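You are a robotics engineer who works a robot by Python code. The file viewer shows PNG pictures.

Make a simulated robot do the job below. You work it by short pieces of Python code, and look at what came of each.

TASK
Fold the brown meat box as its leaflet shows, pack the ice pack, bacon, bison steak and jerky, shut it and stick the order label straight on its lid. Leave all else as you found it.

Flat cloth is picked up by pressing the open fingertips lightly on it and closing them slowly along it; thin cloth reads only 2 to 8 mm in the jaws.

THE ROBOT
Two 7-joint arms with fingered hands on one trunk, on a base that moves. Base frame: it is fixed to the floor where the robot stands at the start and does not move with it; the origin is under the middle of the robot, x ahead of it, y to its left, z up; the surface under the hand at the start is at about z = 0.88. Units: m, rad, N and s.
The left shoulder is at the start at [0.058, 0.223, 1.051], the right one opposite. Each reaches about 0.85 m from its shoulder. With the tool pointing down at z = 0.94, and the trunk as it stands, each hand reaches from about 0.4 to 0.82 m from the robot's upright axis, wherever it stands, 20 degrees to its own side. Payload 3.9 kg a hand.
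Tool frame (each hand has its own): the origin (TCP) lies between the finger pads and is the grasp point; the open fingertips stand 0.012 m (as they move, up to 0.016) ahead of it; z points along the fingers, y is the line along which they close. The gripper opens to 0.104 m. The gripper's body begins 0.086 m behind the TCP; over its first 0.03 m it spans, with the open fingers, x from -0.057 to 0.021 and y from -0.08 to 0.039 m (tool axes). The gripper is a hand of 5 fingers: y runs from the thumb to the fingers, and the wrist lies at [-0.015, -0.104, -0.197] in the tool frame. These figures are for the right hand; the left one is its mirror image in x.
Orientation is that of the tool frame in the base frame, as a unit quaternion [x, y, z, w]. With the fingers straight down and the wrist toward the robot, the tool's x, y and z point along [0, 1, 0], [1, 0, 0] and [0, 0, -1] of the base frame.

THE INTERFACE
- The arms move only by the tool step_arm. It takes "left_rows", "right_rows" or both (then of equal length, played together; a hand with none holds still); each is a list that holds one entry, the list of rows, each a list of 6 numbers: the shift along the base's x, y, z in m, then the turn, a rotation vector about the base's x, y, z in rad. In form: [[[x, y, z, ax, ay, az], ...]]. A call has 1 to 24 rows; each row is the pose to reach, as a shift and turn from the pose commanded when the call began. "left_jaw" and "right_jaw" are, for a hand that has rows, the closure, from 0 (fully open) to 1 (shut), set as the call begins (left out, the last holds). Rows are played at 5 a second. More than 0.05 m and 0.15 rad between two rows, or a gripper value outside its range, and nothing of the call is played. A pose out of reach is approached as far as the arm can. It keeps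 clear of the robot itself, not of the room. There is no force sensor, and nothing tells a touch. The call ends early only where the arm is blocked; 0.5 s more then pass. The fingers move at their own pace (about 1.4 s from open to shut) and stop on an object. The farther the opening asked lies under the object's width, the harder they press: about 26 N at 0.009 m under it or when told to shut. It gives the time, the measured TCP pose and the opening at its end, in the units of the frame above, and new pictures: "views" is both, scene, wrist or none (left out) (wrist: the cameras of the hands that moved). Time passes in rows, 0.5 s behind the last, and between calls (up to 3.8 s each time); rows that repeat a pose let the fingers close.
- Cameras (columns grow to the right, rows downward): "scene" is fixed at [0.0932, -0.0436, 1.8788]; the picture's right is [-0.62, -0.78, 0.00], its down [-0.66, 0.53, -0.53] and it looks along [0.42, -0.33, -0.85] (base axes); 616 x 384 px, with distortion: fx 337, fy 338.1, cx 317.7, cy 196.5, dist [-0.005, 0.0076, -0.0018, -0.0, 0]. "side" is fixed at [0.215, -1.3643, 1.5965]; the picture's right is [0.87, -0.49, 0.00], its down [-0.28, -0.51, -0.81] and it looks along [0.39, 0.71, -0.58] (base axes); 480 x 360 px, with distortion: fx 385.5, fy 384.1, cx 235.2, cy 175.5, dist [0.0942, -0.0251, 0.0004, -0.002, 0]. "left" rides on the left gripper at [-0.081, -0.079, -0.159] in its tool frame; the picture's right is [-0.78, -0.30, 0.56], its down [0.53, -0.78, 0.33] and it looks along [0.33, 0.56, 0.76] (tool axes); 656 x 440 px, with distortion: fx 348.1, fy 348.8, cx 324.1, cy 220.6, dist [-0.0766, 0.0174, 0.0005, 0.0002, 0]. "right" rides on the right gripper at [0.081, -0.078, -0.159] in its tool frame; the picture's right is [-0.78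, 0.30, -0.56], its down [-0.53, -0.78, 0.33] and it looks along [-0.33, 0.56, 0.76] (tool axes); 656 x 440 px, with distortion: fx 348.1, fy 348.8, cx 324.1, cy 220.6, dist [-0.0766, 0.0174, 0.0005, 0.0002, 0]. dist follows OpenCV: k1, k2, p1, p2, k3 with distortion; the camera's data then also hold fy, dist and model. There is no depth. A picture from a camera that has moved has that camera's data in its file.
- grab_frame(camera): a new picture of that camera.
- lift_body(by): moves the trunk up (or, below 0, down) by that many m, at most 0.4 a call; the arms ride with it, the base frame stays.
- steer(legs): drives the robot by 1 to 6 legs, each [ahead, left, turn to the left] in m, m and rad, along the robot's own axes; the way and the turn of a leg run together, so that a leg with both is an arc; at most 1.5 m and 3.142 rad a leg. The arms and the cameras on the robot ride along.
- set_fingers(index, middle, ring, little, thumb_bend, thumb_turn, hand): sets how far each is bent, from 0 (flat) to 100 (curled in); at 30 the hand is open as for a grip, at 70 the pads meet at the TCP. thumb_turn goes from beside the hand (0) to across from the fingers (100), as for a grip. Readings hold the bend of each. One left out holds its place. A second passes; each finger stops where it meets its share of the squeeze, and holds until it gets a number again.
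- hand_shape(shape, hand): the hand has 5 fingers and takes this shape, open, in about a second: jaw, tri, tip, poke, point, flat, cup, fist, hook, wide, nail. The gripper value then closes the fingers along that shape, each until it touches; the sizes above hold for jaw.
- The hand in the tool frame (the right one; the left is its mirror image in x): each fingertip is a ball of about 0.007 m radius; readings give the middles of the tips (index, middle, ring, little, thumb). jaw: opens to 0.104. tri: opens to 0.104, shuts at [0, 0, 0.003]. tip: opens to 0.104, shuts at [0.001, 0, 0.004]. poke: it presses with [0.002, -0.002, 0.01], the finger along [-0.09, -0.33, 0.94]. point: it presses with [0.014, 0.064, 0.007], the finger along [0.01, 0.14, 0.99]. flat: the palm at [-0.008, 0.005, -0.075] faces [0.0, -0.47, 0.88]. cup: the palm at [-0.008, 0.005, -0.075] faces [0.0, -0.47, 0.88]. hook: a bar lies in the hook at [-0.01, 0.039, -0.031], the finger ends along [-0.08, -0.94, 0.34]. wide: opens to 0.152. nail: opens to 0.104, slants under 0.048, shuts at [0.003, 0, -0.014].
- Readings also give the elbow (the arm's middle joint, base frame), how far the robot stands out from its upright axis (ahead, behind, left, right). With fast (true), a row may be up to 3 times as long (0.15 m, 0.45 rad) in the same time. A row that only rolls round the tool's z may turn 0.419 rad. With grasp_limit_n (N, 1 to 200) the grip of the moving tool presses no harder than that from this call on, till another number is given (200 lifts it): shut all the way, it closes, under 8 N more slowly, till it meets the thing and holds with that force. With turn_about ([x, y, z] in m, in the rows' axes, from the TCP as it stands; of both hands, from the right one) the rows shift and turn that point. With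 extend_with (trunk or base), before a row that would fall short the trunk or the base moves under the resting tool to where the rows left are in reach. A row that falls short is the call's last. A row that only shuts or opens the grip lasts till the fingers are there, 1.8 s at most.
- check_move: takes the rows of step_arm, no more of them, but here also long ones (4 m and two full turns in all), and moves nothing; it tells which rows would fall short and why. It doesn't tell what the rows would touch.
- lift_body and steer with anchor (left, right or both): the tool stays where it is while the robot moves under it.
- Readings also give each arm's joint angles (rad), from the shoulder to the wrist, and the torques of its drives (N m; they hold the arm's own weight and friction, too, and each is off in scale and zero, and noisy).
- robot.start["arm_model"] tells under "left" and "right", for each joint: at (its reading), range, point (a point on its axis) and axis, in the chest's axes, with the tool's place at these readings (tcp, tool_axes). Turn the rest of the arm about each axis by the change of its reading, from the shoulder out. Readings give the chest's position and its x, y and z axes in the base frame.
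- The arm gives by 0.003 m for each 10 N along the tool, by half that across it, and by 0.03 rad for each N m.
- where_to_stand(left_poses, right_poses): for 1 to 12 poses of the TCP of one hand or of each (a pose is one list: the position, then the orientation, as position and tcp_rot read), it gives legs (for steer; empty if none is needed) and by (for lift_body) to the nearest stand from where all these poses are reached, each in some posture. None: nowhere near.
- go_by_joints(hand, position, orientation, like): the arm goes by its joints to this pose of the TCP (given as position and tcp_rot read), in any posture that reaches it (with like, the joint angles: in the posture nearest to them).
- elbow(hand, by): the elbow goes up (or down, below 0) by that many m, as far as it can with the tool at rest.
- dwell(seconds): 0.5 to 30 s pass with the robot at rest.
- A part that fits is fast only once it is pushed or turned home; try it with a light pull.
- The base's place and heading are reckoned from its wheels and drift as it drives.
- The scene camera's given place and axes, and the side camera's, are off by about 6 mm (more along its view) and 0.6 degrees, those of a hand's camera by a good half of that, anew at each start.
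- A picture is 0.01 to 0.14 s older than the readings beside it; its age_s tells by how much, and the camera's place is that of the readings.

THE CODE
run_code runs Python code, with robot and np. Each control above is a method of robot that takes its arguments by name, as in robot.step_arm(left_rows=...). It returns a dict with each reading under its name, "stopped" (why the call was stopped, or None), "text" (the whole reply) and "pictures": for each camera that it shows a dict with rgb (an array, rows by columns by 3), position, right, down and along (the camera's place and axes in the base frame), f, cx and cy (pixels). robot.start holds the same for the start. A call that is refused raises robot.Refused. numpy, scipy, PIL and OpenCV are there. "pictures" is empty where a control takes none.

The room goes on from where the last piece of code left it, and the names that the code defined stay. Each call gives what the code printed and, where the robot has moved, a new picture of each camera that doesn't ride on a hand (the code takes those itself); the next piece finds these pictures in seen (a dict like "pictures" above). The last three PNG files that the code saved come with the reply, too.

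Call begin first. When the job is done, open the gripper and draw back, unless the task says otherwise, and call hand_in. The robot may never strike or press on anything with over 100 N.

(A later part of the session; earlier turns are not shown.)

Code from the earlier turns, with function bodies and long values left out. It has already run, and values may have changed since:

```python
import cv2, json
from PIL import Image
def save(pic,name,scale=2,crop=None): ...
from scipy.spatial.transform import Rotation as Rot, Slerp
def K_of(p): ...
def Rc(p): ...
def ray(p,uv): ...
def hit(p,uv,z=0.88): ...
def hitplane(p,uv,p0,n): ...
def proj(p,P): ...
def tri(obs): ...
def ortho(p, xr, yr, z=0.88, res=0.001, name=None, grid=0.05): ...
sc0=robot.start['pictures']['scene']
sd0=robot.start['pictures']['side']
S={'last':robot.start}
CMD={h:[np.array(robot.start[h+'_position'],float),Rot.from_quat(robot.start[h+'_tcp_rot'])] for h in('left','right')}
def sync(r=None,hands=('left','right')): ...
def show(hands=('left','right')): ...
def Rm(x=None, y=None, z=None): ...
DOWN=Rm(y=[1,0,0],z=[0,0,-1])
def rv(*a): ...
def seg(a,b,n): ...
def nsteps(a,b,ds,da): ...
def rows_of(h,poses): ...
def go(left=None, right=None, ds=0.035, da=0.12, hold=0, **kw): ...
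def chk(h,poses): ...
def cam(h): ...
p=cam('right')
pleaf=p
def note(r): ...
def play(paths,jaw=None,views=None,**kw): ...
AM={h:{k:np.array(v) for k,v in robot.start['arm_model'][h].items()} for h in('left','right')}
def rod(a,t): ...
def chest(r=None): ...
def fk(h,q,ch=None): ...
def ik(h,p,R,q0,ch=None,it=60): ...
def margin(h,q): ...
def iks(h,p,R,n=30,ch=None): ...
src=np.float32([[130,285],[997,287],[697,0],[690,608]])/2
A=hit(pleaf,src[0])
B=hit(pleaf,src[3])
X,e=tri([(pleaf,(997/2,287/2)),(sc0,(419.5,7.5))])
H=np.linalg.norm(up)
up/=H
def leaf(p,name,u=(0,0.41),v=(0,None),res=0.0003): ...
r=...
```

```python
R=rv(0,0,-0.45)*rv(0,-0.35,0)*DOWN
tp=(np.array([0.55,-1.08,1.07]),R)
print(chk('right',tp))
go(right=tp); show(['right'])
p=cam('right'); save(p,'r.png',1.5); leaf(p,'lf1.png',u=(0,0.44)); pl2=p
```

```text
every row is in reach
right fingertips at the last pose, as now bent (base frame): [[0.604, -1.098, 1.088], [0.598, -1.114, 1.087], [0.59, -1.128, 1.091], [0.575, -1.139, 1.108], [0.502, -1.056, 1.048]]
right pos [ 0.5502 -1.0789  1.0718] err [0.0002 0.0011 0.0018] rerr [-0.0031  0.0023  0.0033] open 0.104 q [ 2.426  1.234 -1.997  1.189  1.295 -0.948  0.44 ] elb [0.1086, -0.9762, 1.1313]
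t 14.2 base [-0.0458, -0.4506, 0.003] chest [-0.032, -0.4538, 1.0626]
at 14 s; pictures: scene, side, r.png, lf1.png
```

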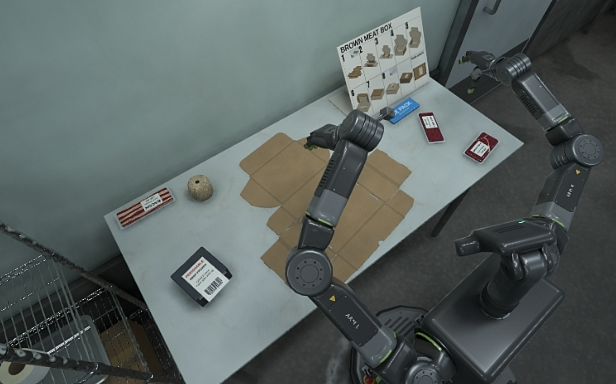

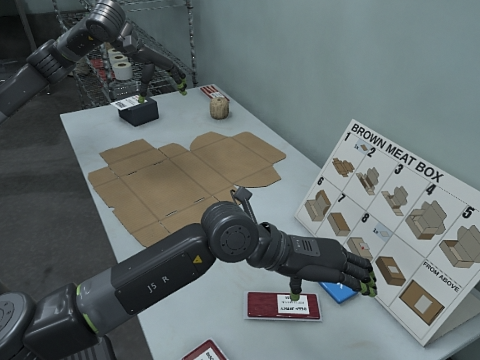

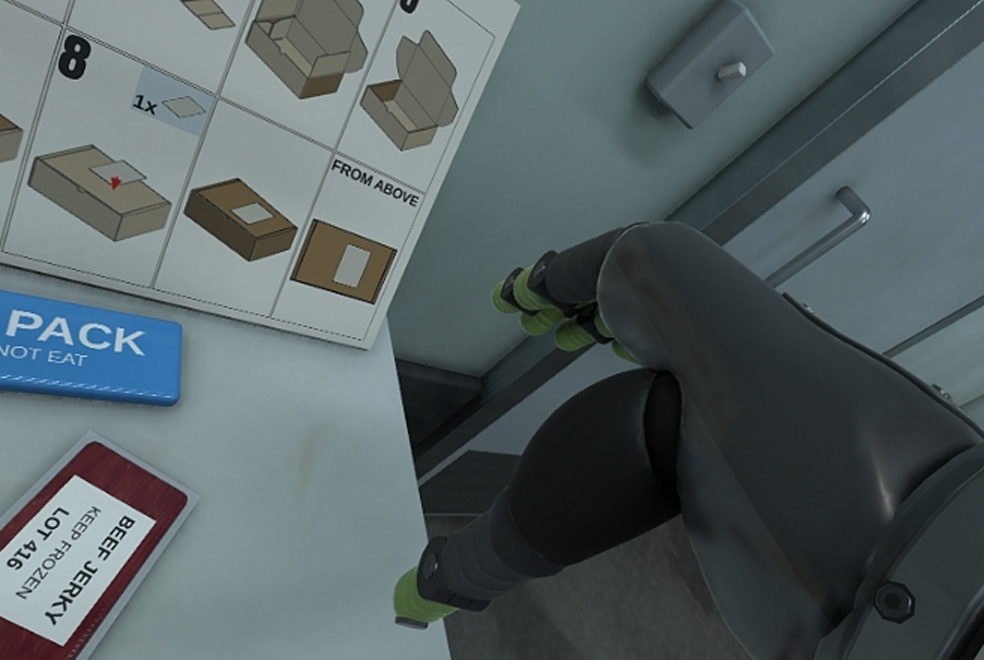

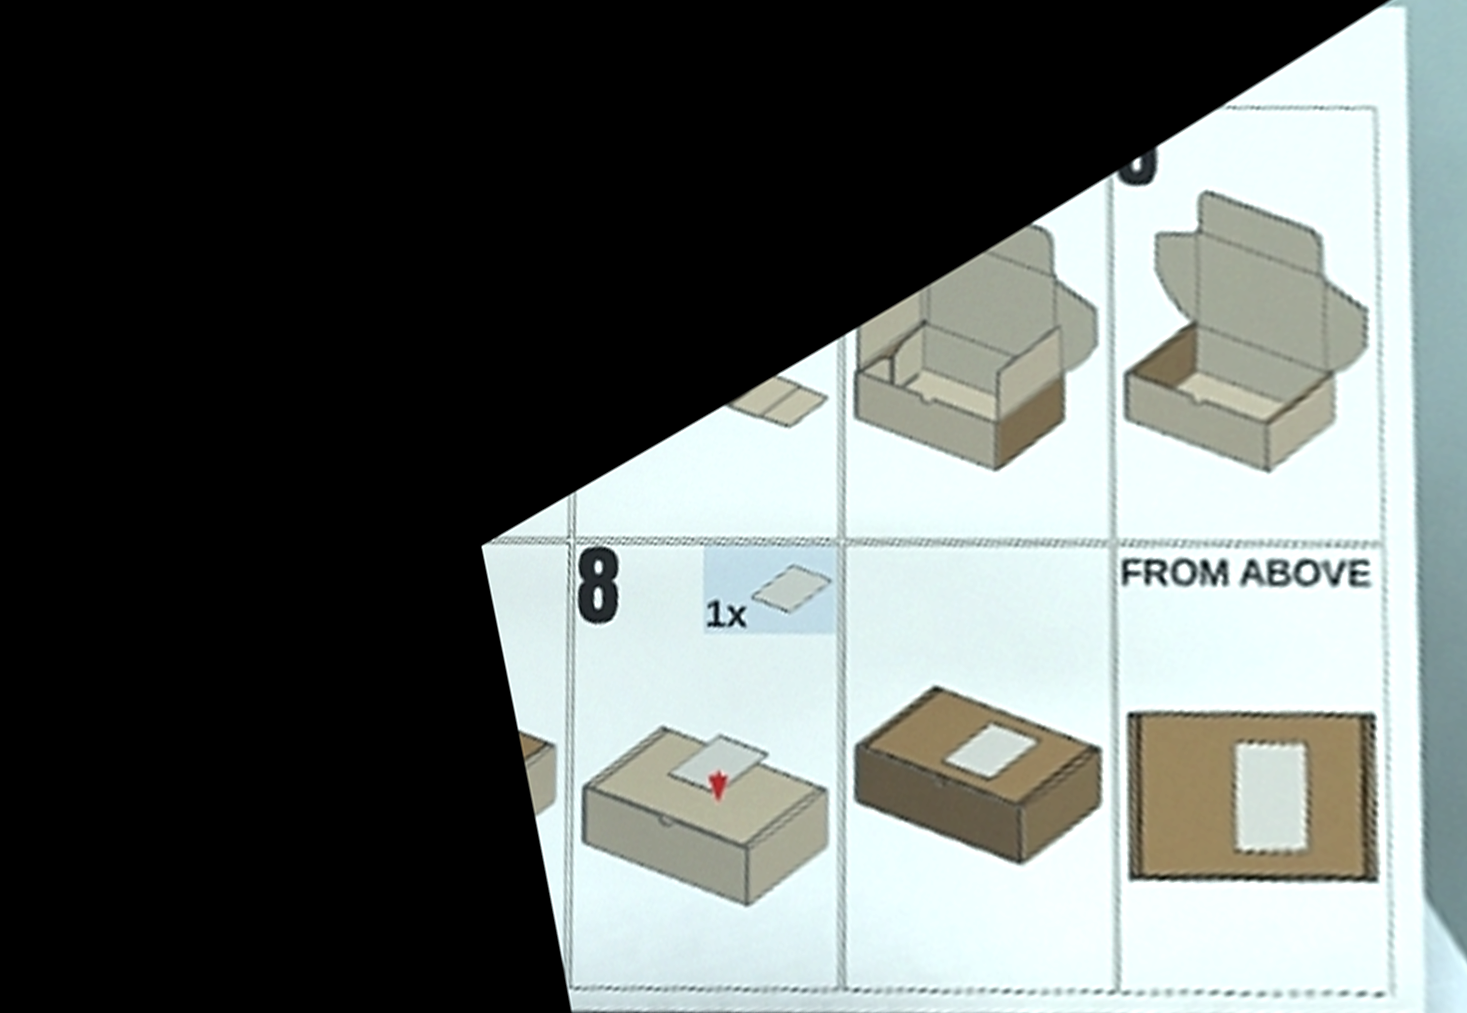

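```python
R=rv(0,0,0.5)*rv(0,0.3,0)*DOWN
go(right=(np.array([0.40,-0.78,1.10]),R)); show(['right'])
Rl=rv(0,0,-0.5)*rv(0,0.3,0)*DOWN
go(left=(np.array([0.45,-0.2,1.15]),DOWN))
for a in iks('left',[0.40,-0.12,1.10],Rl)[:8]: print(a)
p=cam('right'); save(p,'r.png',1.5); pv1=p
```

```text
right pos [ 0.4014 -0.78    1.1004] err [0.0014 0.     0.0004] rerr [ 0.001  -0.0007  0.0031] open 0.104 q [ 2.595  1.031 -1.892  1.583  1.991 -1.646  0.066] elb [0.1345, -0.9429, 1.1883]
t 16.7 base [-0.0458, -0.4506, 0.003] chest [-0.0311, -0.4524, 1.0608]
(np.float64(0.2736652433360207), array([ 2.3805,  1.0547, -1.6189,  1.5875,  1.8894, -1.7335,  0.1026]), array([0.147 , 0.0486, 1.1665]))
(np.float64(0.24197208026088735), array([-0.1266,  2.3237,  0.5275,  1.5874,  2.3397, -1.3289, -0.1395]), array([0.0856, 0.0057, 1.2757]))
(np.float64(0.13884514216468724), array([ 2.1244,  1.0375, -1.2595,  1.5873,  1.7706, -1.8683,  0.1393]), array([0.1706, 0.0459, 1.1348]))
(np.float64(0.13802424293423576), array([-1.0139,  2.103 ,  1.8774,  1.5876,  1.772 , -1.8661,  0.1386]), array([0.1701, 0.0461, 1.1351]))
(np.float64(0.10375757223948673), array([ 2.8163, -0.2977,  2.2544,  1.5881, -2.2454, -1.3957, -1.3995]), array([ 0.1634, -0.3073,  1.3347]))
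(np.float64(0.091325153186961), array([ 2.8001, -0.3101,  2.2284,  1.5877,  0.918 ,  1.4128,  1.7291]), array([ 0.1671, -0.3109,  1.3315]))
(np.float64(0.07032356132750728), array([-1.0816,  2.1163,  1.9749,  1.5874,  1.7383, -1.9056,  0.1464]), array([0.1772, 0.044 , 1.1265]))
(np.float64(0.042399793481240344), array([-0.0215,  2.5232,  0.2289,  1.5875,  2.6111, -1.1855, -0.3306]), array([ 0.0714, -0.0402,  1.3203]))
at 19 s; pictures: scene, side, r.png
```

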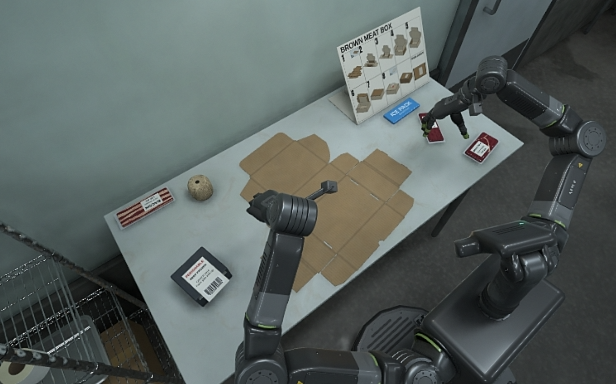

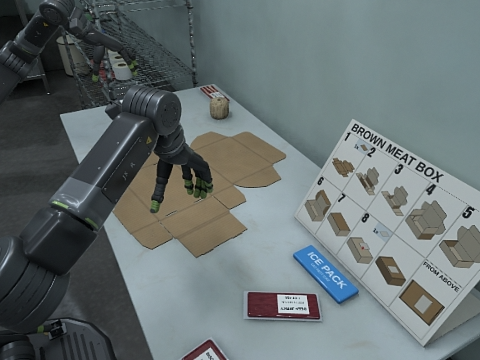

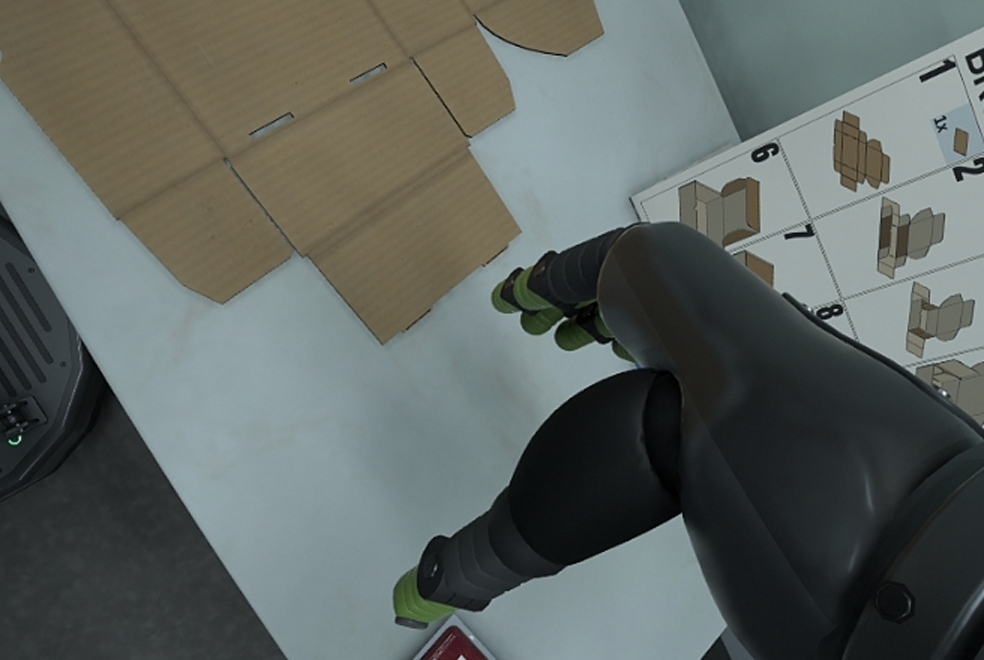

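```python
def gj(h,p,R,like=None):
    a=dict(hand=h,position=[float(v) for v in p],orientation=[float(v) for v in R.as_quat()])
    if like is not None:a['like']=[float(v) for v in like]
    r=note(robot.go_by_joints(**a)); sync(r,[h])
    if not r['bad']: CMD[h]=[np.array(p,float),R]
    return r
gj('left',[0.42,-0.14,1.12],Rl,[2.38,1.05,-1.6,1.58,1.89,-1.7,0.1]); show()
pv2=cam('left'); save(pv2,'l.png',1.5)
go(right=([0.42,-0.66,1.13],rv(0,0,0.3)*rv(0,0.2,0)*DOWN)); pv3=cam('right'); save(pv3,'r.png',1.5)
```

```text
left pos [ 0.42   -0.1399  1.1197] err [ 0.      0.0001 -0.0003] rerr [ 0.0024  0.0014 -0.0034] open 0.1037 q [ 2.45   0.946 -1.682  1.475  1.93  -1.728  0.089] elb [0.1678, 0.0253, 1.1916]
right pos [ 0.4017 -0.7808  1.102 ] err [ 0.0017 -0.0008  0.002 ] rerr [0.0019 0.0008 0.0011] open 0.104 q [ 2.602  1.03  -1.902  1.578  1.995 -1.642  0.063] elb [0.1313, -0.9458, 1.1885]
t 26.0 base [-0.0458, -0.4506, 0.003] chest [-0.0307, -0.4514, 1.0595]
at 28 s; pictures: scene, side, l.png, r.png
```

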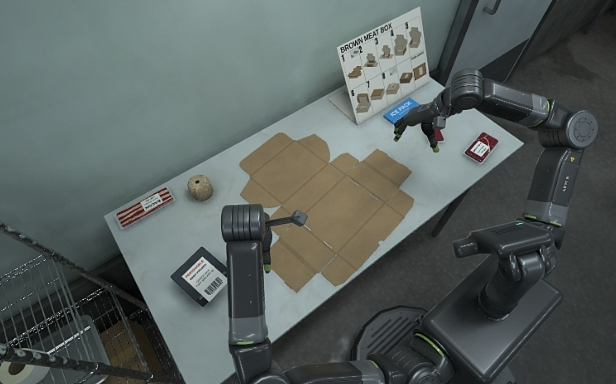

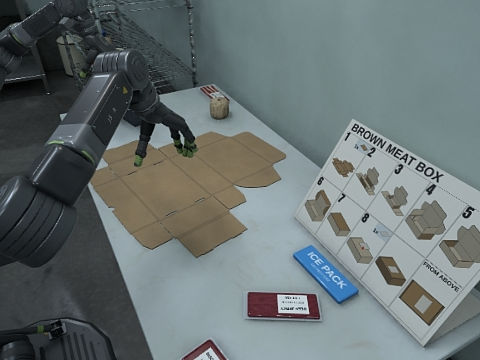

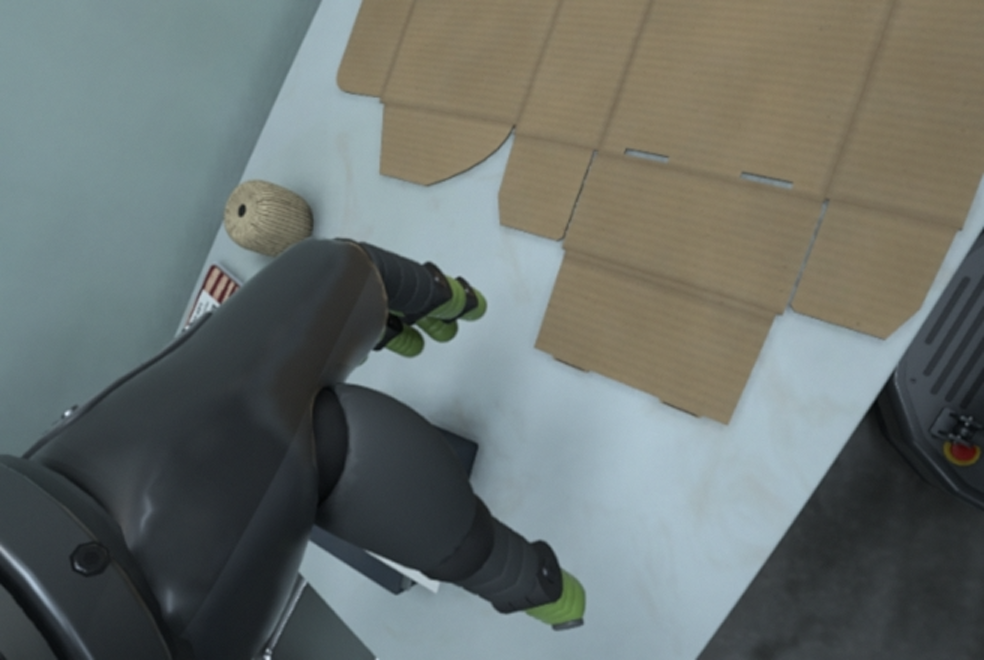

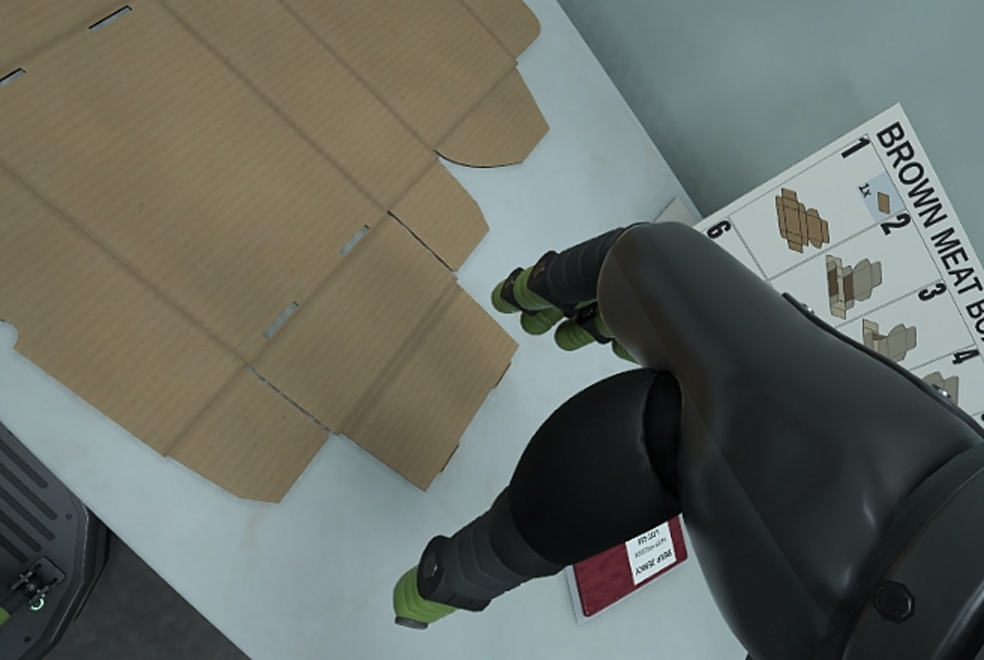

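```python
V=[]
def snap(h):
    p=cam(h); r=S['last']; p['hand']=h; p['tcp']=(np.array(r[h+'_position']),Rot.from_quat(r[h+'_tcp_rot'])); return p
for p,h in((pv1,'right'),(pv2,'left'),(pv3,'right')): p['hand']=h; V.append(p)
go(left=([0.42,-0.05,1.15],rv(0,0,-0.3)*DOWN))
for pos,yaw,pit in(([0.42,-0.58,1.10],0.0,0.1),([0.55,-0.55,1.08],-0.2,0.2),([0.52,-0.68,1.02],0.9,0.0),([0.45,-0.52,1.0],0.4,0.1),([0.42,-0.66,1.0],0.2,0.2)):
    go(right=(pos,rv(0,0,yaw)*rv(0,pit,0)*DOWN),hold=1); V.append(snap('right'))
go(right=([0.42,-0.85,1.15],rv(0,0,0.3)*DOWN))
for pos,yaw,pit in(([0.42,-0.30,1.10],0.0,0.1),([0.55,-0.33,1.08],0.2,0.2),([0.50,-0.2,1.04],-0.9,0.0),([0.45,-0.36,1.0],-0.4,0.1),([0.40,-0.22,1.02],-0.2,0.2)):
    go(left=(pos,rv(0,0,yaw)*rv(0,pit,0)*DOWN),hold=1); V.append(snap('left'))
go(left=([0.36,-0.05,1.15],rv(0,0,-0.3)*DOWN))
ims=[cv2.resize(p['rgb'],None,fx=0.5,fy=0.5) for p in V[1:]]
Image.fromarray(np.vstack([np.hstack(ims[i:i+4]) for i in (0,4,8)])).save('m.png')
```

```text
at 55 s; pictures: scene, side, m.png
```

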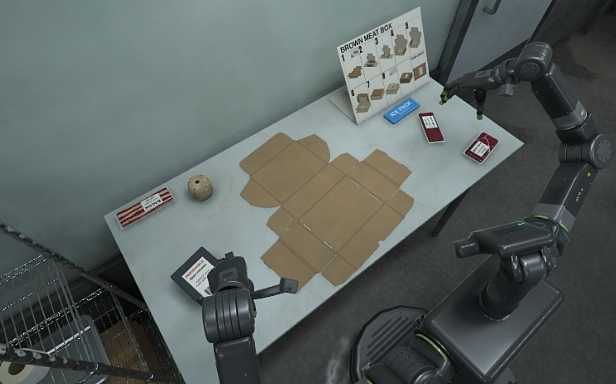

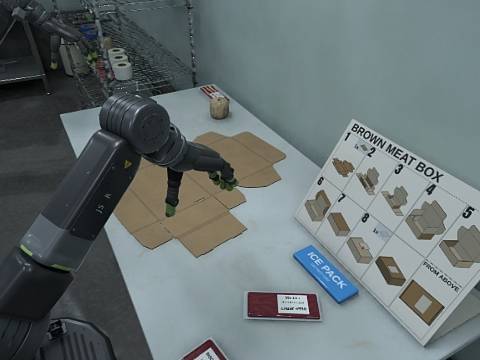

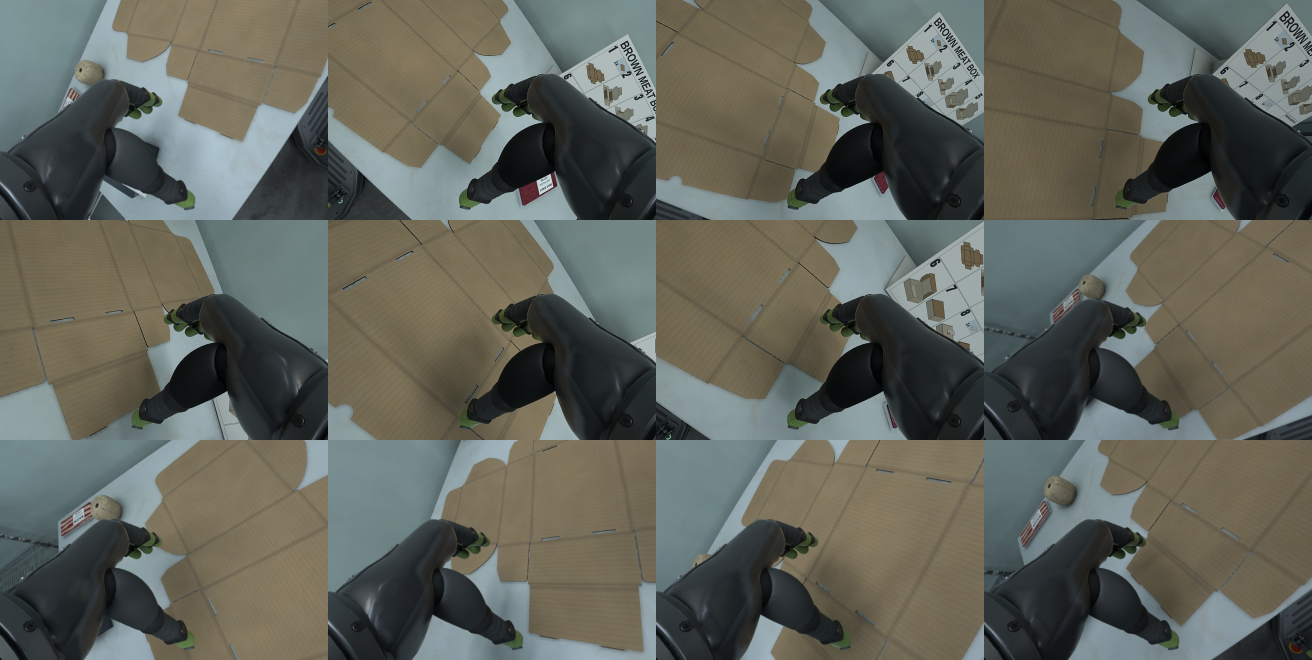

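```python
from scipy.optimize import least_squares
scF=seen['scene']; sdF=sd0
def handmask(h):
    m=np.ones((440,656),np.uint8)
    poly=np.array([[485,285],[530,240],[640,212],[700,215],[800,285],[984,425],[984,660],[740,660],[680,530],[560,590],[490,625],[410,640],[385,600],[420,530],[495,480],[520,410],[590,365],[540,360]])/1.5
    if h=='left': poly=np.array([[495,295],[440,250],[340,230],[290,235],[200,300],[0,445],[0,660],[290,660],[325,540],[440,595],[560,640],[595,600],[560,535],[490,495],[450,420],[390,375],[450,355]])/1.5
    cv2.fillPoly(m,[poly.astype(np.int32)],0); return cv2.erode(m,np.ones((5,5)))
HM={h:handmask(h) for h in('left','right')}
def warp(p,P,shape,mask=False):
    uv=np.nan_to_num(proj(p,P),nan=-10).astype(np.float32)
    a,b=uv[:,0].reshape(shape),uv[:,1].reshape(shape)
    im=cv2.remap(p['rgb'],a,b,cv2.INTER_CUBIC)
    if mask:
        m=HM[p['hand']] if p.get('hand') in HM else np.ones(p['rgb'].shape[:2],np.uint8)
        return im,cv2.remap(m,a,b,cv2.INTER_NEAREST)
    return im
def patch(p,c,half,z,res=0.0005):
    g=np.arange(-half,half+res/2,res);X,Y=np.meshgrid(c[0]-g,c[1]-g,indexing='ij')
    im,m=warp(p,np.c_[X.ravel(),Y.ravel(),np.full(X.size,z)],X.shape,True)
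    f=im.astype(np.float32); f=(f[...,0]-f[...,2])/(f[...,0]+f[...,2]+10)
    return cv2.GaussianBlur(f,(0,0),1.0),m
th=np.radians(8.3);c0=np.array([0.478,-0.448])
def b2w(u,v): return c0+u*np.array([np.cos(th),np.sin(th)])+v*np.array([-np.sin(th),np.cos(th)])
feat=[(0.048,0.122),(-0.048,0.122),(0.08,0.305),(-0.08,0.305),(0.087,0.21),(-0.087,0.21),(0.155,0.208),(-0.16,0.205),(0.17,0.13),(0.305,0.195),(0.34,0.12),(0.41,0.11),(0.085,0.13),(-0.085,0.13)]
feat=feat+[(u,-v) for u,v in feat]+[(-0.165,0)]
ALL=V+[dict(scF,hand='scene'),dict(sdF,hand='side')]
def correct(p,d):
    q=dict(p);M=Rc(p)
    q['position']=np.array(p['position'])+np.array(d[:3])@M
    M2=Rot.from_rotvec(d[3:6]).as_matrix()@M
    q['right'],q['down'],q['along']=M2; return q
CAL={h:np.zeros(6) for h in('left','right','scene','side')}; zt=0.882
names=list(CAL)
for itn in range(3):
    obs=[];pts=[]
    C=[correct(p,CAL[p['hand']]) for p in ALL]
    sr=0.012 if itn==0 else 0.005
    for u,v in feat:
        c=b2w(u,v)
        ok=[i for i,p in enumerate(C) if patch(p,c,0.022+sr,zt)[1].mean()>0.97]
        if len(ok)<3: continue
        ref=min([i for i in ok if i<len(V)] or [None],key=lambda i:0 if i is None else np.linalg.norm(C[i]['position']-np.r_[c,zt]))
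        if ref is None: continue
        T=patch(C[ref],c,0.022,zt)[0]
        for i in ok:
            s2=0.03 if (i>=len(V) and itn==0) else sr
            I=patch(C[i],c,0.022+s2,zt)[0]
            m=cv2.matchTemplate(I,T,cv2.TM_CCOEFF_NORMED);_,mx,_,(cx,cy)=cv2.minMaxLoc(m)
            if mx<0.75 or min(cx,cy)==0 or max(cx,cy)==m.shape[0]-1: continue
            n0=(m.shape[0]-1)/2
            P=np.r_[c[0]-(cy-n0)*0.0005,c[1]-(cx-n0)*0.0005,zt]
            obs.append((i,len(pts),proj(C[i],P)[0]))
        pts.append(c)
    I_=np.array([o[0] for o in obs]);J_=np.array([o[1] for o in obs]);UV=np.array([o[2] for o in obs])
    def res(x):
        P=np.c_[x[25:].reshape(-1,2),np.full(len(pts),x[24])];out=[]
        for i,p in enumerate(ALL):
            k=names.index(p['hand']);s=I_==i
            if s.any(): out.append((proj(correct(p,x[6*k:6*k+6]),P[J_[s]])-UV[s]).ravel()/0.7)
        sg=np.r_[[0.003]*3,[0.006]*3,[0.003]*3,[0.006]*3,[0.007]*3,[0.01]*3,[0.007]*3,[0.01]*3]
        return np.r_[np.concatenate(out),x[:24]/sg]
    x0=np.r_[np.concatenate([CAL[h] for h in names]),zt,np.ravel(pts)]
    s=least_squares(res,x0,loss='soft_l1');x=s.x
    for k,h in enumerate(names):CAL[h]=x[6*k:6*k+6]
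    zt=x[24];print(len(obs),np.median(np.abs(s.fun))*0.7,zt,CAL)
```

```text
148 0.16525428576953516 0.8817096390730792 {'left': array([-0.0028, -0.0001, -0.0005,  0.0038, -0.0007, -0.0012]), 'right': array([ 0.0001,  0.0012,  0.004 , -0.0006, -0.0025,  0.0032]), 'scene': array([-0.0005,  0.0021, -0.006 ,  0.0078,  0.0028,  0.0041]), 'side': array([ 0.0038, -0.    , -0.0007,  0.0033,  0.0041,  0.0014])}
151 0.16228230596041726 0.8814225223774144 {'left': array([-0.0028, -0.0003, -0.0008,  0.0045, -0.0007, -0.0024]), 'right': array([-0.0003,  0.0017,  0.0042, -0.0013, -0.0027,  0.0032]), 'scene': array([-0.0006,  0.0022, -0.0062,  0.0079,  0.0026,  0.0039]), 'side': array([ 0.0039,  0.0008, -0.0008,  0.0029,  0.0043,  0.0014])}
151 0.1814888398098589 0.8816047841368344 {'left': array([-0.0029, -0.0004, -0.0009,  0.0045, -0.0006, -0.0028]), 'right': array([-0.0004,  0.0013,  0.0039, -0.0005, -0.0033,  0.0033]), 'scene': array([-0.0002,  0.002 , -0.0064,  0.008 ,  0.0029,  0.0039]), 'side': array([ 0.0038,  0.0008, -0.0007,  0.0028,  0.0041,  0.0012])}
at 55 s; pictures: none, as the robot has not moved
```

```python
def cam(h):
    p=robot.grab_frame(camera=h)['pictures'][h]; p['hand']=h
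    return correct(p,CAL[h])
def fixed(h): return correct(dict(seen[h],hand=h),CAL[h])
C=[correct(p,CAL[p['hand']]) for p in ALL]
BOX={'c':np.array([0.478,-0.448]),'th':np.radians(8.3),'z':0.8816}
def RB(): return rv(0,0,BOX['th'])
def W(u,v=None,w=None):
    P=np.array(u,float) if v is None else np.array([u,v,w],float)
    return RB().apply(P)+np.r_[BOX['c'],BOX['z']]
def Bx(P): return RB().inv().apply(np.array(P,float)-np.r_[BOX['c'],BOX['z']])
def mosaic(ps,ur,vr,res,name,w=0,grid=0.02,lab=1):
    us=np.arange(ur[1],ur[0],-res);vs=np.arange(vr[1],vr[0],-res);U,Vv=np.meshgrid(us,vs,indexing='ij')
    P=W(np.c_[U.ravel(),Vv.ravel(),np.full(U.size,w)])
    acc=np.zeros(U.shape+(3,));ws=np.zeros(U.shape)+1e-12
    for p in ps:
        im,m=warp(p,P,U.shape,True);d=P-p['position'];dist=np.linalg.norm(d,axis=1)
        wt=m*((-d[:,2]/dist)/dist).reshape(U.shape)**4
        acc+=im*wt[...,None];ws+=wt
    im=np.clip(acc/ws[...,None]*1.3,0,255).astype(np.uint8)
    if grid:
        ov=im.copy()
        for k in range(int(np.ceil(ur[0]/grid)),int(ur[1]/grid)+1):
            r=int(round((ur[1]-k*grid)/res));cv2.line(ov,(0,r),(im.shape[1],r),(0,0,255),1)
            if k%lab==0:
                for a in(ov,im):cv2.putText(a,'%d'%round(k*grid*1000),(2,r-2),0,0.4,(255,255,0),1)
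        for k in range(int(np.ceil(vr[0]/grid)),int(vr[1]/grid)+1):
            c=int(round((vr[1]-k*grid)/res));cv2.line(ov,(c,0),(c,im.shape[0]),(0,0,255),1)
            if k%lab==0:
                for a in(ov,im):cv2.putText(a,'%d'%round(k*grid*1000),(c+2,12),0,0.4,(255,255,0),1)
        im=cv2.addWeighted(ov,0.2,im,0.8,0)
    Image.fromarray(im).save(name);return im
_=mosaic(C[:len(V)],(-0.2,0.44),(-0.34,0.34),0.0005,'m.png')
```

```text
at 55 s; pictures: m.png
```

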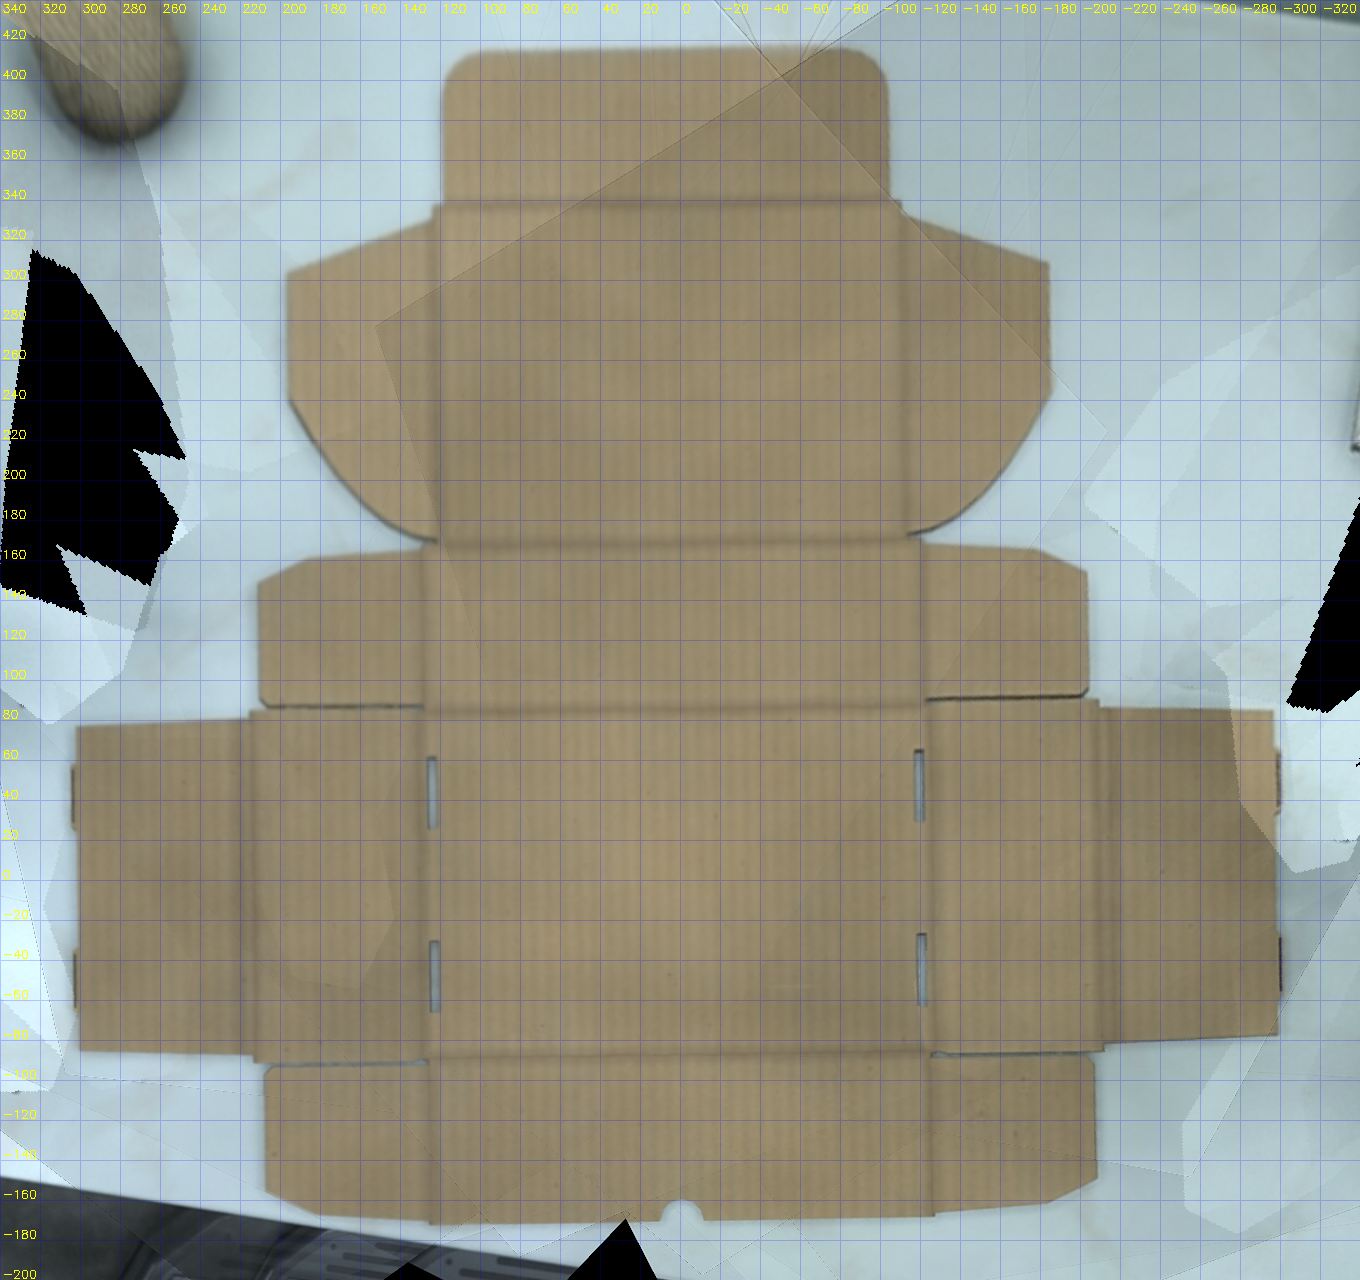

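```python
BOX['c']=W(-0.0008,0.0012,0)[:2]; BOX['th']+=np.radians(0.85); print(BOX)
go(right=([0.50,-0.52,1.08],DOWN),left=([0.40,-0.24,1.02],rv(0,0,-1.1)*rv(0,-0.55,0)*DOWN)); show()
p=cam('left'); save(p,'l.png',1.5)
print(proj(p,[0.5,-0.52,1.08]))
```

```text
{'c': array([ 0.477 , -0.4469]), 'th': np.float64(0.15969762655748115), 'z': 0.8816}
left pos [ 0.4008 -0.2401  1.02  ] err [ 0.0008 -0.0001  0.    ] rerr [0.0018 0.0014 0.0009] open 0.1037 q [ 2.014  1.415 -1.628  2.025  2.409 -0.731 -0.747] elb [0.0744, 0.0925, 1.0764]
right pos [ 0.5008 -0.5194  1.0814] err [0.0008 0.0006 0.0014] rerr [0.     0.0028 0.0042] open 0.104 q [ 2.428  0.436 -1.836  1.592  1.618 -1.328  1.141] elb [0.243, -0.7939, 1.253]
t 57.3 base [-0.0458, -0.4506, 0.003] chest [-0.0336, -0.4504, 1.0641]
[[330.0925  77.3594]]
at 57 s; pictures: scene, side, l.png
```

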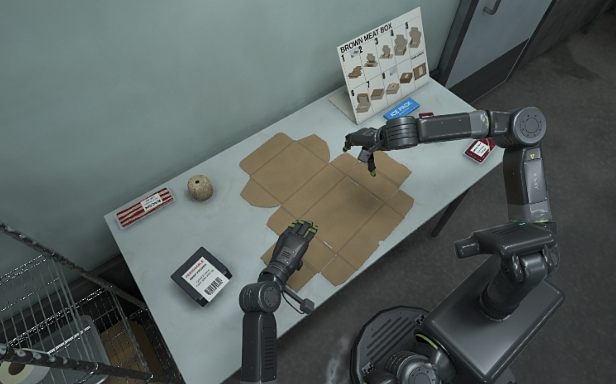

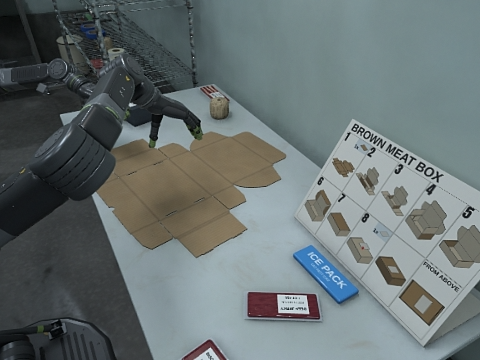

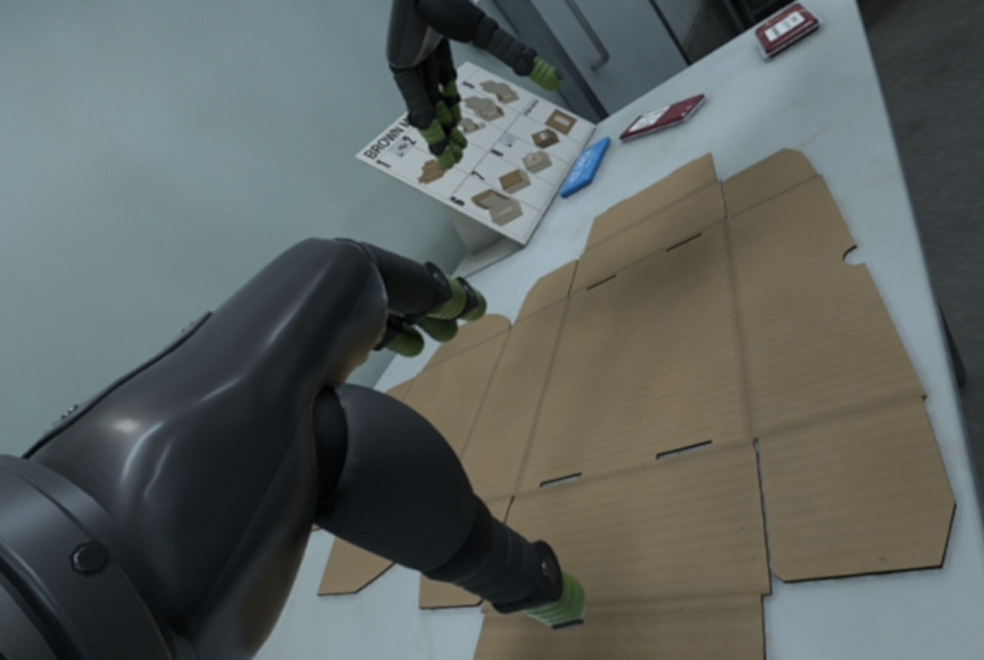

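```python
go(right=([0.47,-0.44,0.99],DOWN),left=([0.40,-0.23,1.0],rv(0,0,-1.1)*rv(0,-0.75,0)*DOWN),hold=1); show()
def plane_view(p,c,ax_r,ax_u,hw,hh,res=0.0004,gain=2.0):
    a=np.arange(-hw,hw,res);b=np.arange(hh,-hh,-res);B_,A_=np.meshgrid(b,a,indexing='ij')
    P=np.array(c)+A_.reshape(-1,1)*np.array(ax_r)+B_.reshape(-1,1)*np.array(ax_u)
    im=warp(p,P,A_.shape); return (255*(np.clip(im/255.*1.1,0,1))**(1/gain)).astype(np.uint8)
def jaw(h,v,n=1,**kw): return play({h:[CMD[h]]*n},jaw={h:v},**kw)
def shape(h,s): return note(robot.hand_shape(shape=s,hand=h))
def fingers(h,**kw): return note(robot.set_fingers(hand=h,**kw))
def tips(h,r=None):
    r=r or S['last']; return np.array(r[h+'_position'])+Rot.from_quat(r[h+'_tcp_rot']).apply(np.array(r[h+'_fingertips']))
tiles=[]
def shot(lbl):
    p=cam('left'); im=plane_view(p,CMD['right'][0]+[0,0,0.05],[-1,0,0],[0,0,1],0.11,0.085,0.0005); im=np.ascontiguousarray(im); cv2.putText(im,lbl,(5,20),0,0.6,(255,255,0),2); tiles.append(im)
    print(lbl,S['last']['right_opening'],S['last']['right_bend'],S['last']['right_fingertips'])
shot('jaw0'); jaw('right',1); shot('jaw1')
shape('right','nail'); shot('nail0'); jaw('right',0.55); shot('nail.55'); jaw('right',0.75); shot('nail.75'); jaw('right',1); shot('nail1')
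shape('right','poke'); shot('poke'); shape('right','point'); shot('point'); shape('right','flat'); shot('flat')
Image.fromarray(np.vstack([np.hstack(tiles[i:i+3]) for i in (0,3,6)])).save('m.png')
```

```text
left pos [ 0.3999 -0.2298  1.0011] err [-0.0001  0.0002  0.0011] rerr [0.0014 0.0038 0.0009] open 0.1037 q [ 1.848  1.506 -1.621  2.035  2.779 -0.616 -1.21 ] elb [0.048, 0.0966, 1.0615]
right pos [ 0.4701 -0.4406  0.9913] err [ 0.0001 -0.0006  0.0013] rerr [0.     0.0028 0.0057] open 0.104 q [ 2.353  0.267 -1.883  1.726  1.494 -1.257  1.473] elb [0.2706, -0.7419, 1.2377]
t 59.5 base [-0.0458, -0.4506, 0.003] chest [-0.0312, -0.4502, 1.0613]
jaw0 0.104 [30.0, 30.0, 30.0, 30.0, 30.0, 97.0] [[0.0055, 0.0584, 0.0024], [-0.0112, 0.0592, 0.0037], [-0.0269, 0.0581, -0.0005], [-0.043, 0.0576, -0.0199], [0.0003, -0.0593, 0.0023]]
jaw1 0.0003 [70.0, 71.0, 71.0, 71.0, 70.0, 100.0] [[0.0059, 0.0047, 0.0046], [-0.0106, 0.0027, 0.0042], [-0.0265, 0.004, 0.0004], [-0.0419, 0.0065, -0.0121], [-0.0001, -0.0068, 0.0034]]
nail0 0.0936 [32.0, 93.0, 93.0, 94.0, 32.0, 98.0] [[0.001, 0.0565, 0.0024], [-0.008, -0.0053, -0.0458], [-0.025, -0.0096, -0.0524], [-0.0344, -0.0103, -0.0584], [0.0005, -0.0526, 0.0026]]
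nail.55 0.0473 [61.0, 93.0, 95.0, 96.0, 39.0, 100.0] [[0.0013, 0.0297, -0.0144], [-0.0095, -0.0045, -0.0479], [-0.0249, -0.0075, -0.0549], [-0.0375, -0.0081, -0.0623], [0.0015, -0.0307, -0.0139]]
nail.75 0.0254 [71.0, 93.0, 95.0, 96.0, 50.0, 100.0] [[0.0019, 0.0197, -0.0136], [-0.0095, -0.0045, -0.0479], [-0.0249, -0.0075, -0.0549], [-0.0369, -0.0077, -0.0611], [0.0019, -0.0204, -0.0154]]
nail1 0.0 [76.0, 93.0, 95.0, 96.0, 50.0, 100.0] [[0.004, 0.0045, -0.014], [-0.0095, -0.0045, -0.0479], [-0.0249, -0.0075, -0.0549], [-0.0369, -0.0077, -0.0611], [0.0023, -0.0072, -0.0153]]
poke 0.0 [67.0, 92.0, 92.0, 92.0, 100.0, 97.0] [[0.0009, 0.0054, 0.0046], [-0.0092, -0.0033, -0.0451], [-0.025, -0.0076, -0.0506], [-0.0388, -0.009, -0.0564], [0.009, 0.0001, -0.039]]
point 0.0 [28.0, 97.0, 97.0, 97.0, 100.0, 60.0] [[0.0144, 0.0648, -0.001], [-0.0092, -0.0081, -0.0522], [-0.0253, -0.0112, -0.0587], [-0.0373, -0.0101, -0.0627], [0.018, 0.0335, -0.0276]]
flat 0.0958 [3.0, 2.0, 8.0, 12.0, 73.0, 12.0] [[0.0111, 0.0931, -0.0213], [-0.0107, 0.1032, -0.0145], [-0.0326, 0.0879, -0.0149], [-0.0537, 0.0683, -0.0295], [0.0409, 0.0577, -0.0485]]
at 74 s; pictures: scene, side, m.png
```

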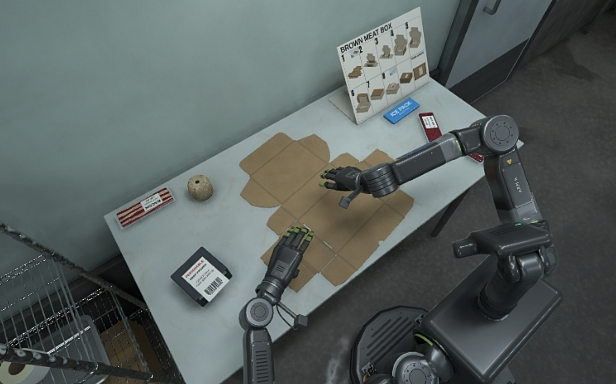

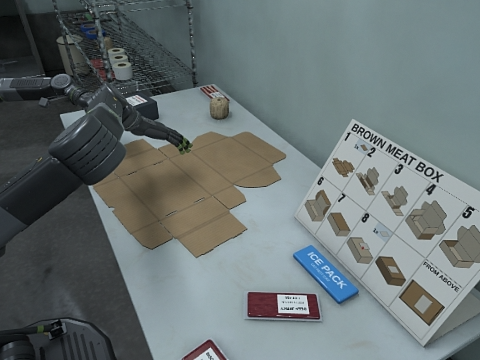

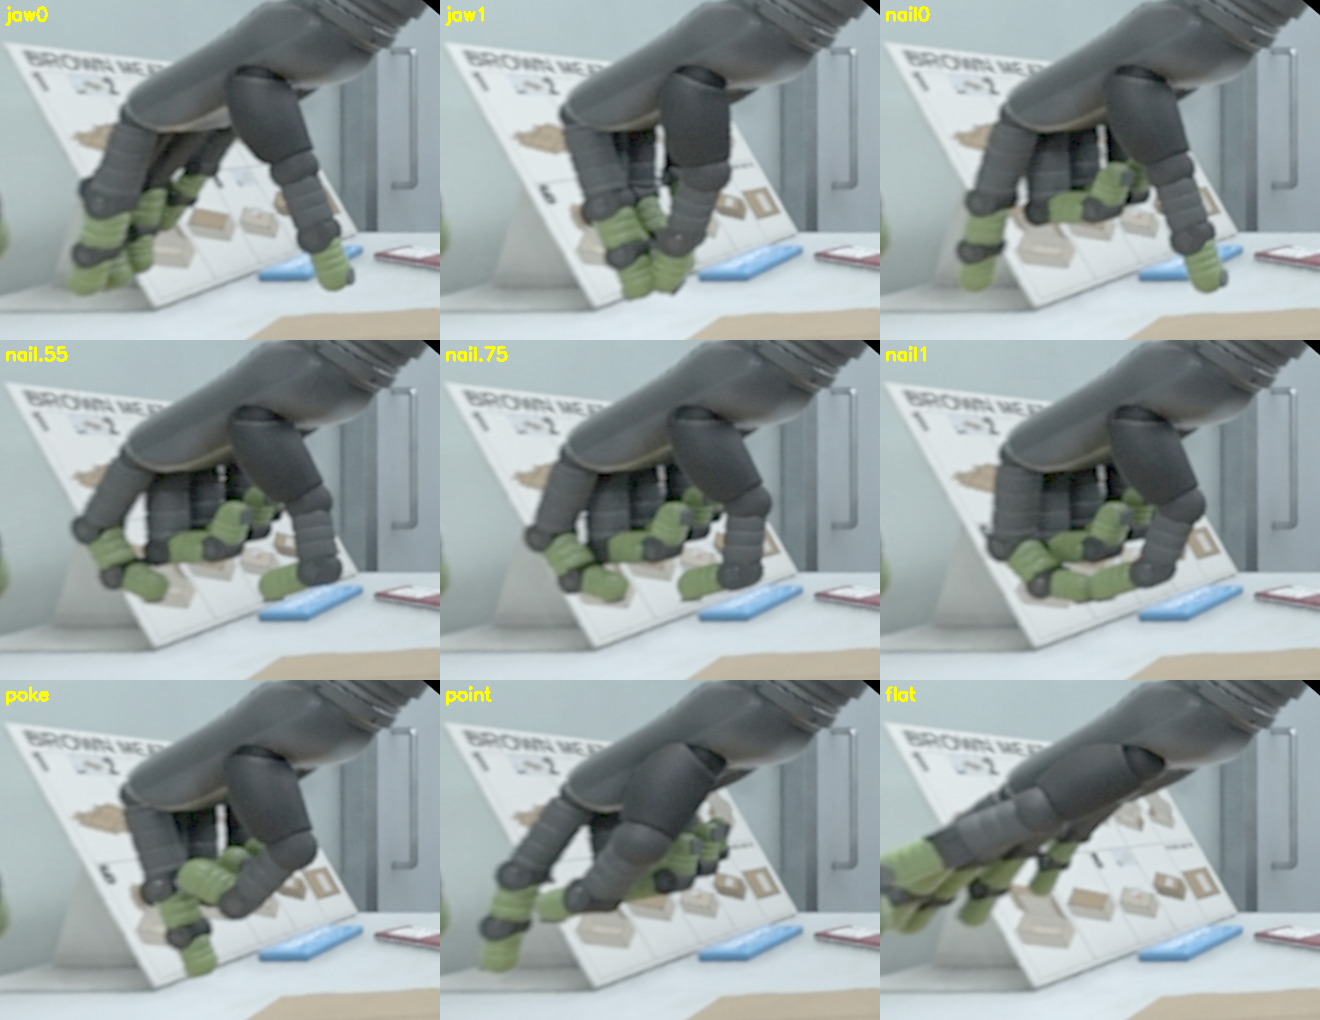

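```python
shape('right','jaw')
go(right=([0.45,-0.70,1.05],DOWN),left=([0.45,-0.20,1.05],DOWN))
r=note(robot.lift_body(by=0.13)); sync(); show()
x,y,hd=r['robot x, y, heading']
tx,ty=W(-0.60,0,0)[:2]; dth=BOX['th']-hd
d=rv(0,0,-hd).apply([tx-x,ty-y,0])
r=note(robot.steer(legs=[[float(d[0]),float(d[1]),0],[0,0,float(dth)]])); sync(); show(); print(r['chest axes'],r['trunk travel left (down, up)'])
```

```text
left pos [ 0.4523 -0.2004  1.1812] err [0. 0. 0.] rerr [0. 0. 0.] open 0.1037 q [ 1.653  0.892 -1.031  1.806  1.234 -1.702  0.798] elb [0.1848, 0.0168, 1.2167]
right pos [ 0.4512 -0.7006  1.1804] err [0. 0. 0.] rerr [0. 0. 0.] open 0.1014 q [ 1.73   0.913 -1.136  1.808  1.272 -1.653  0.81 ] elb [0.1783, -0.9218, 1.2283]
t 80.2 base [-0.0458, -0.4506, 0.003] chest [-0.0714, -0.4503, 1.194]
left pos [ 0.3351 -0.2182  1.1799] err [0. 0. 0.] rerr [0. 0. 0.] open 0.1037 q [ 1.655  0.887 -1.037  1.805  1.232 -1.707  0.796] elb [0.0401, -0.0462, 1.2154]
right pos [ 0.4142 -0.7104  1.1807] err [0. 0. 0.] rerr [0. 0. 0.] open 0.1014 q [ 1.726  0.911 -1.138  1.808  1.271 -1.651  0.81 ] elb [0.18, -0.9699, 1.2302]
t 82.6 base [-0.1185, -0.5461, 0.16] chest [-0.1408, -0.5477, 1.1943]
[[0.9872, 0.157, -0.027], [-0.1571, 0.9876, 0.0], [0.0267, 0.0042, 0.9996]] [-0.309, 0.082]
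at 83 s; pictures: scene, side
```

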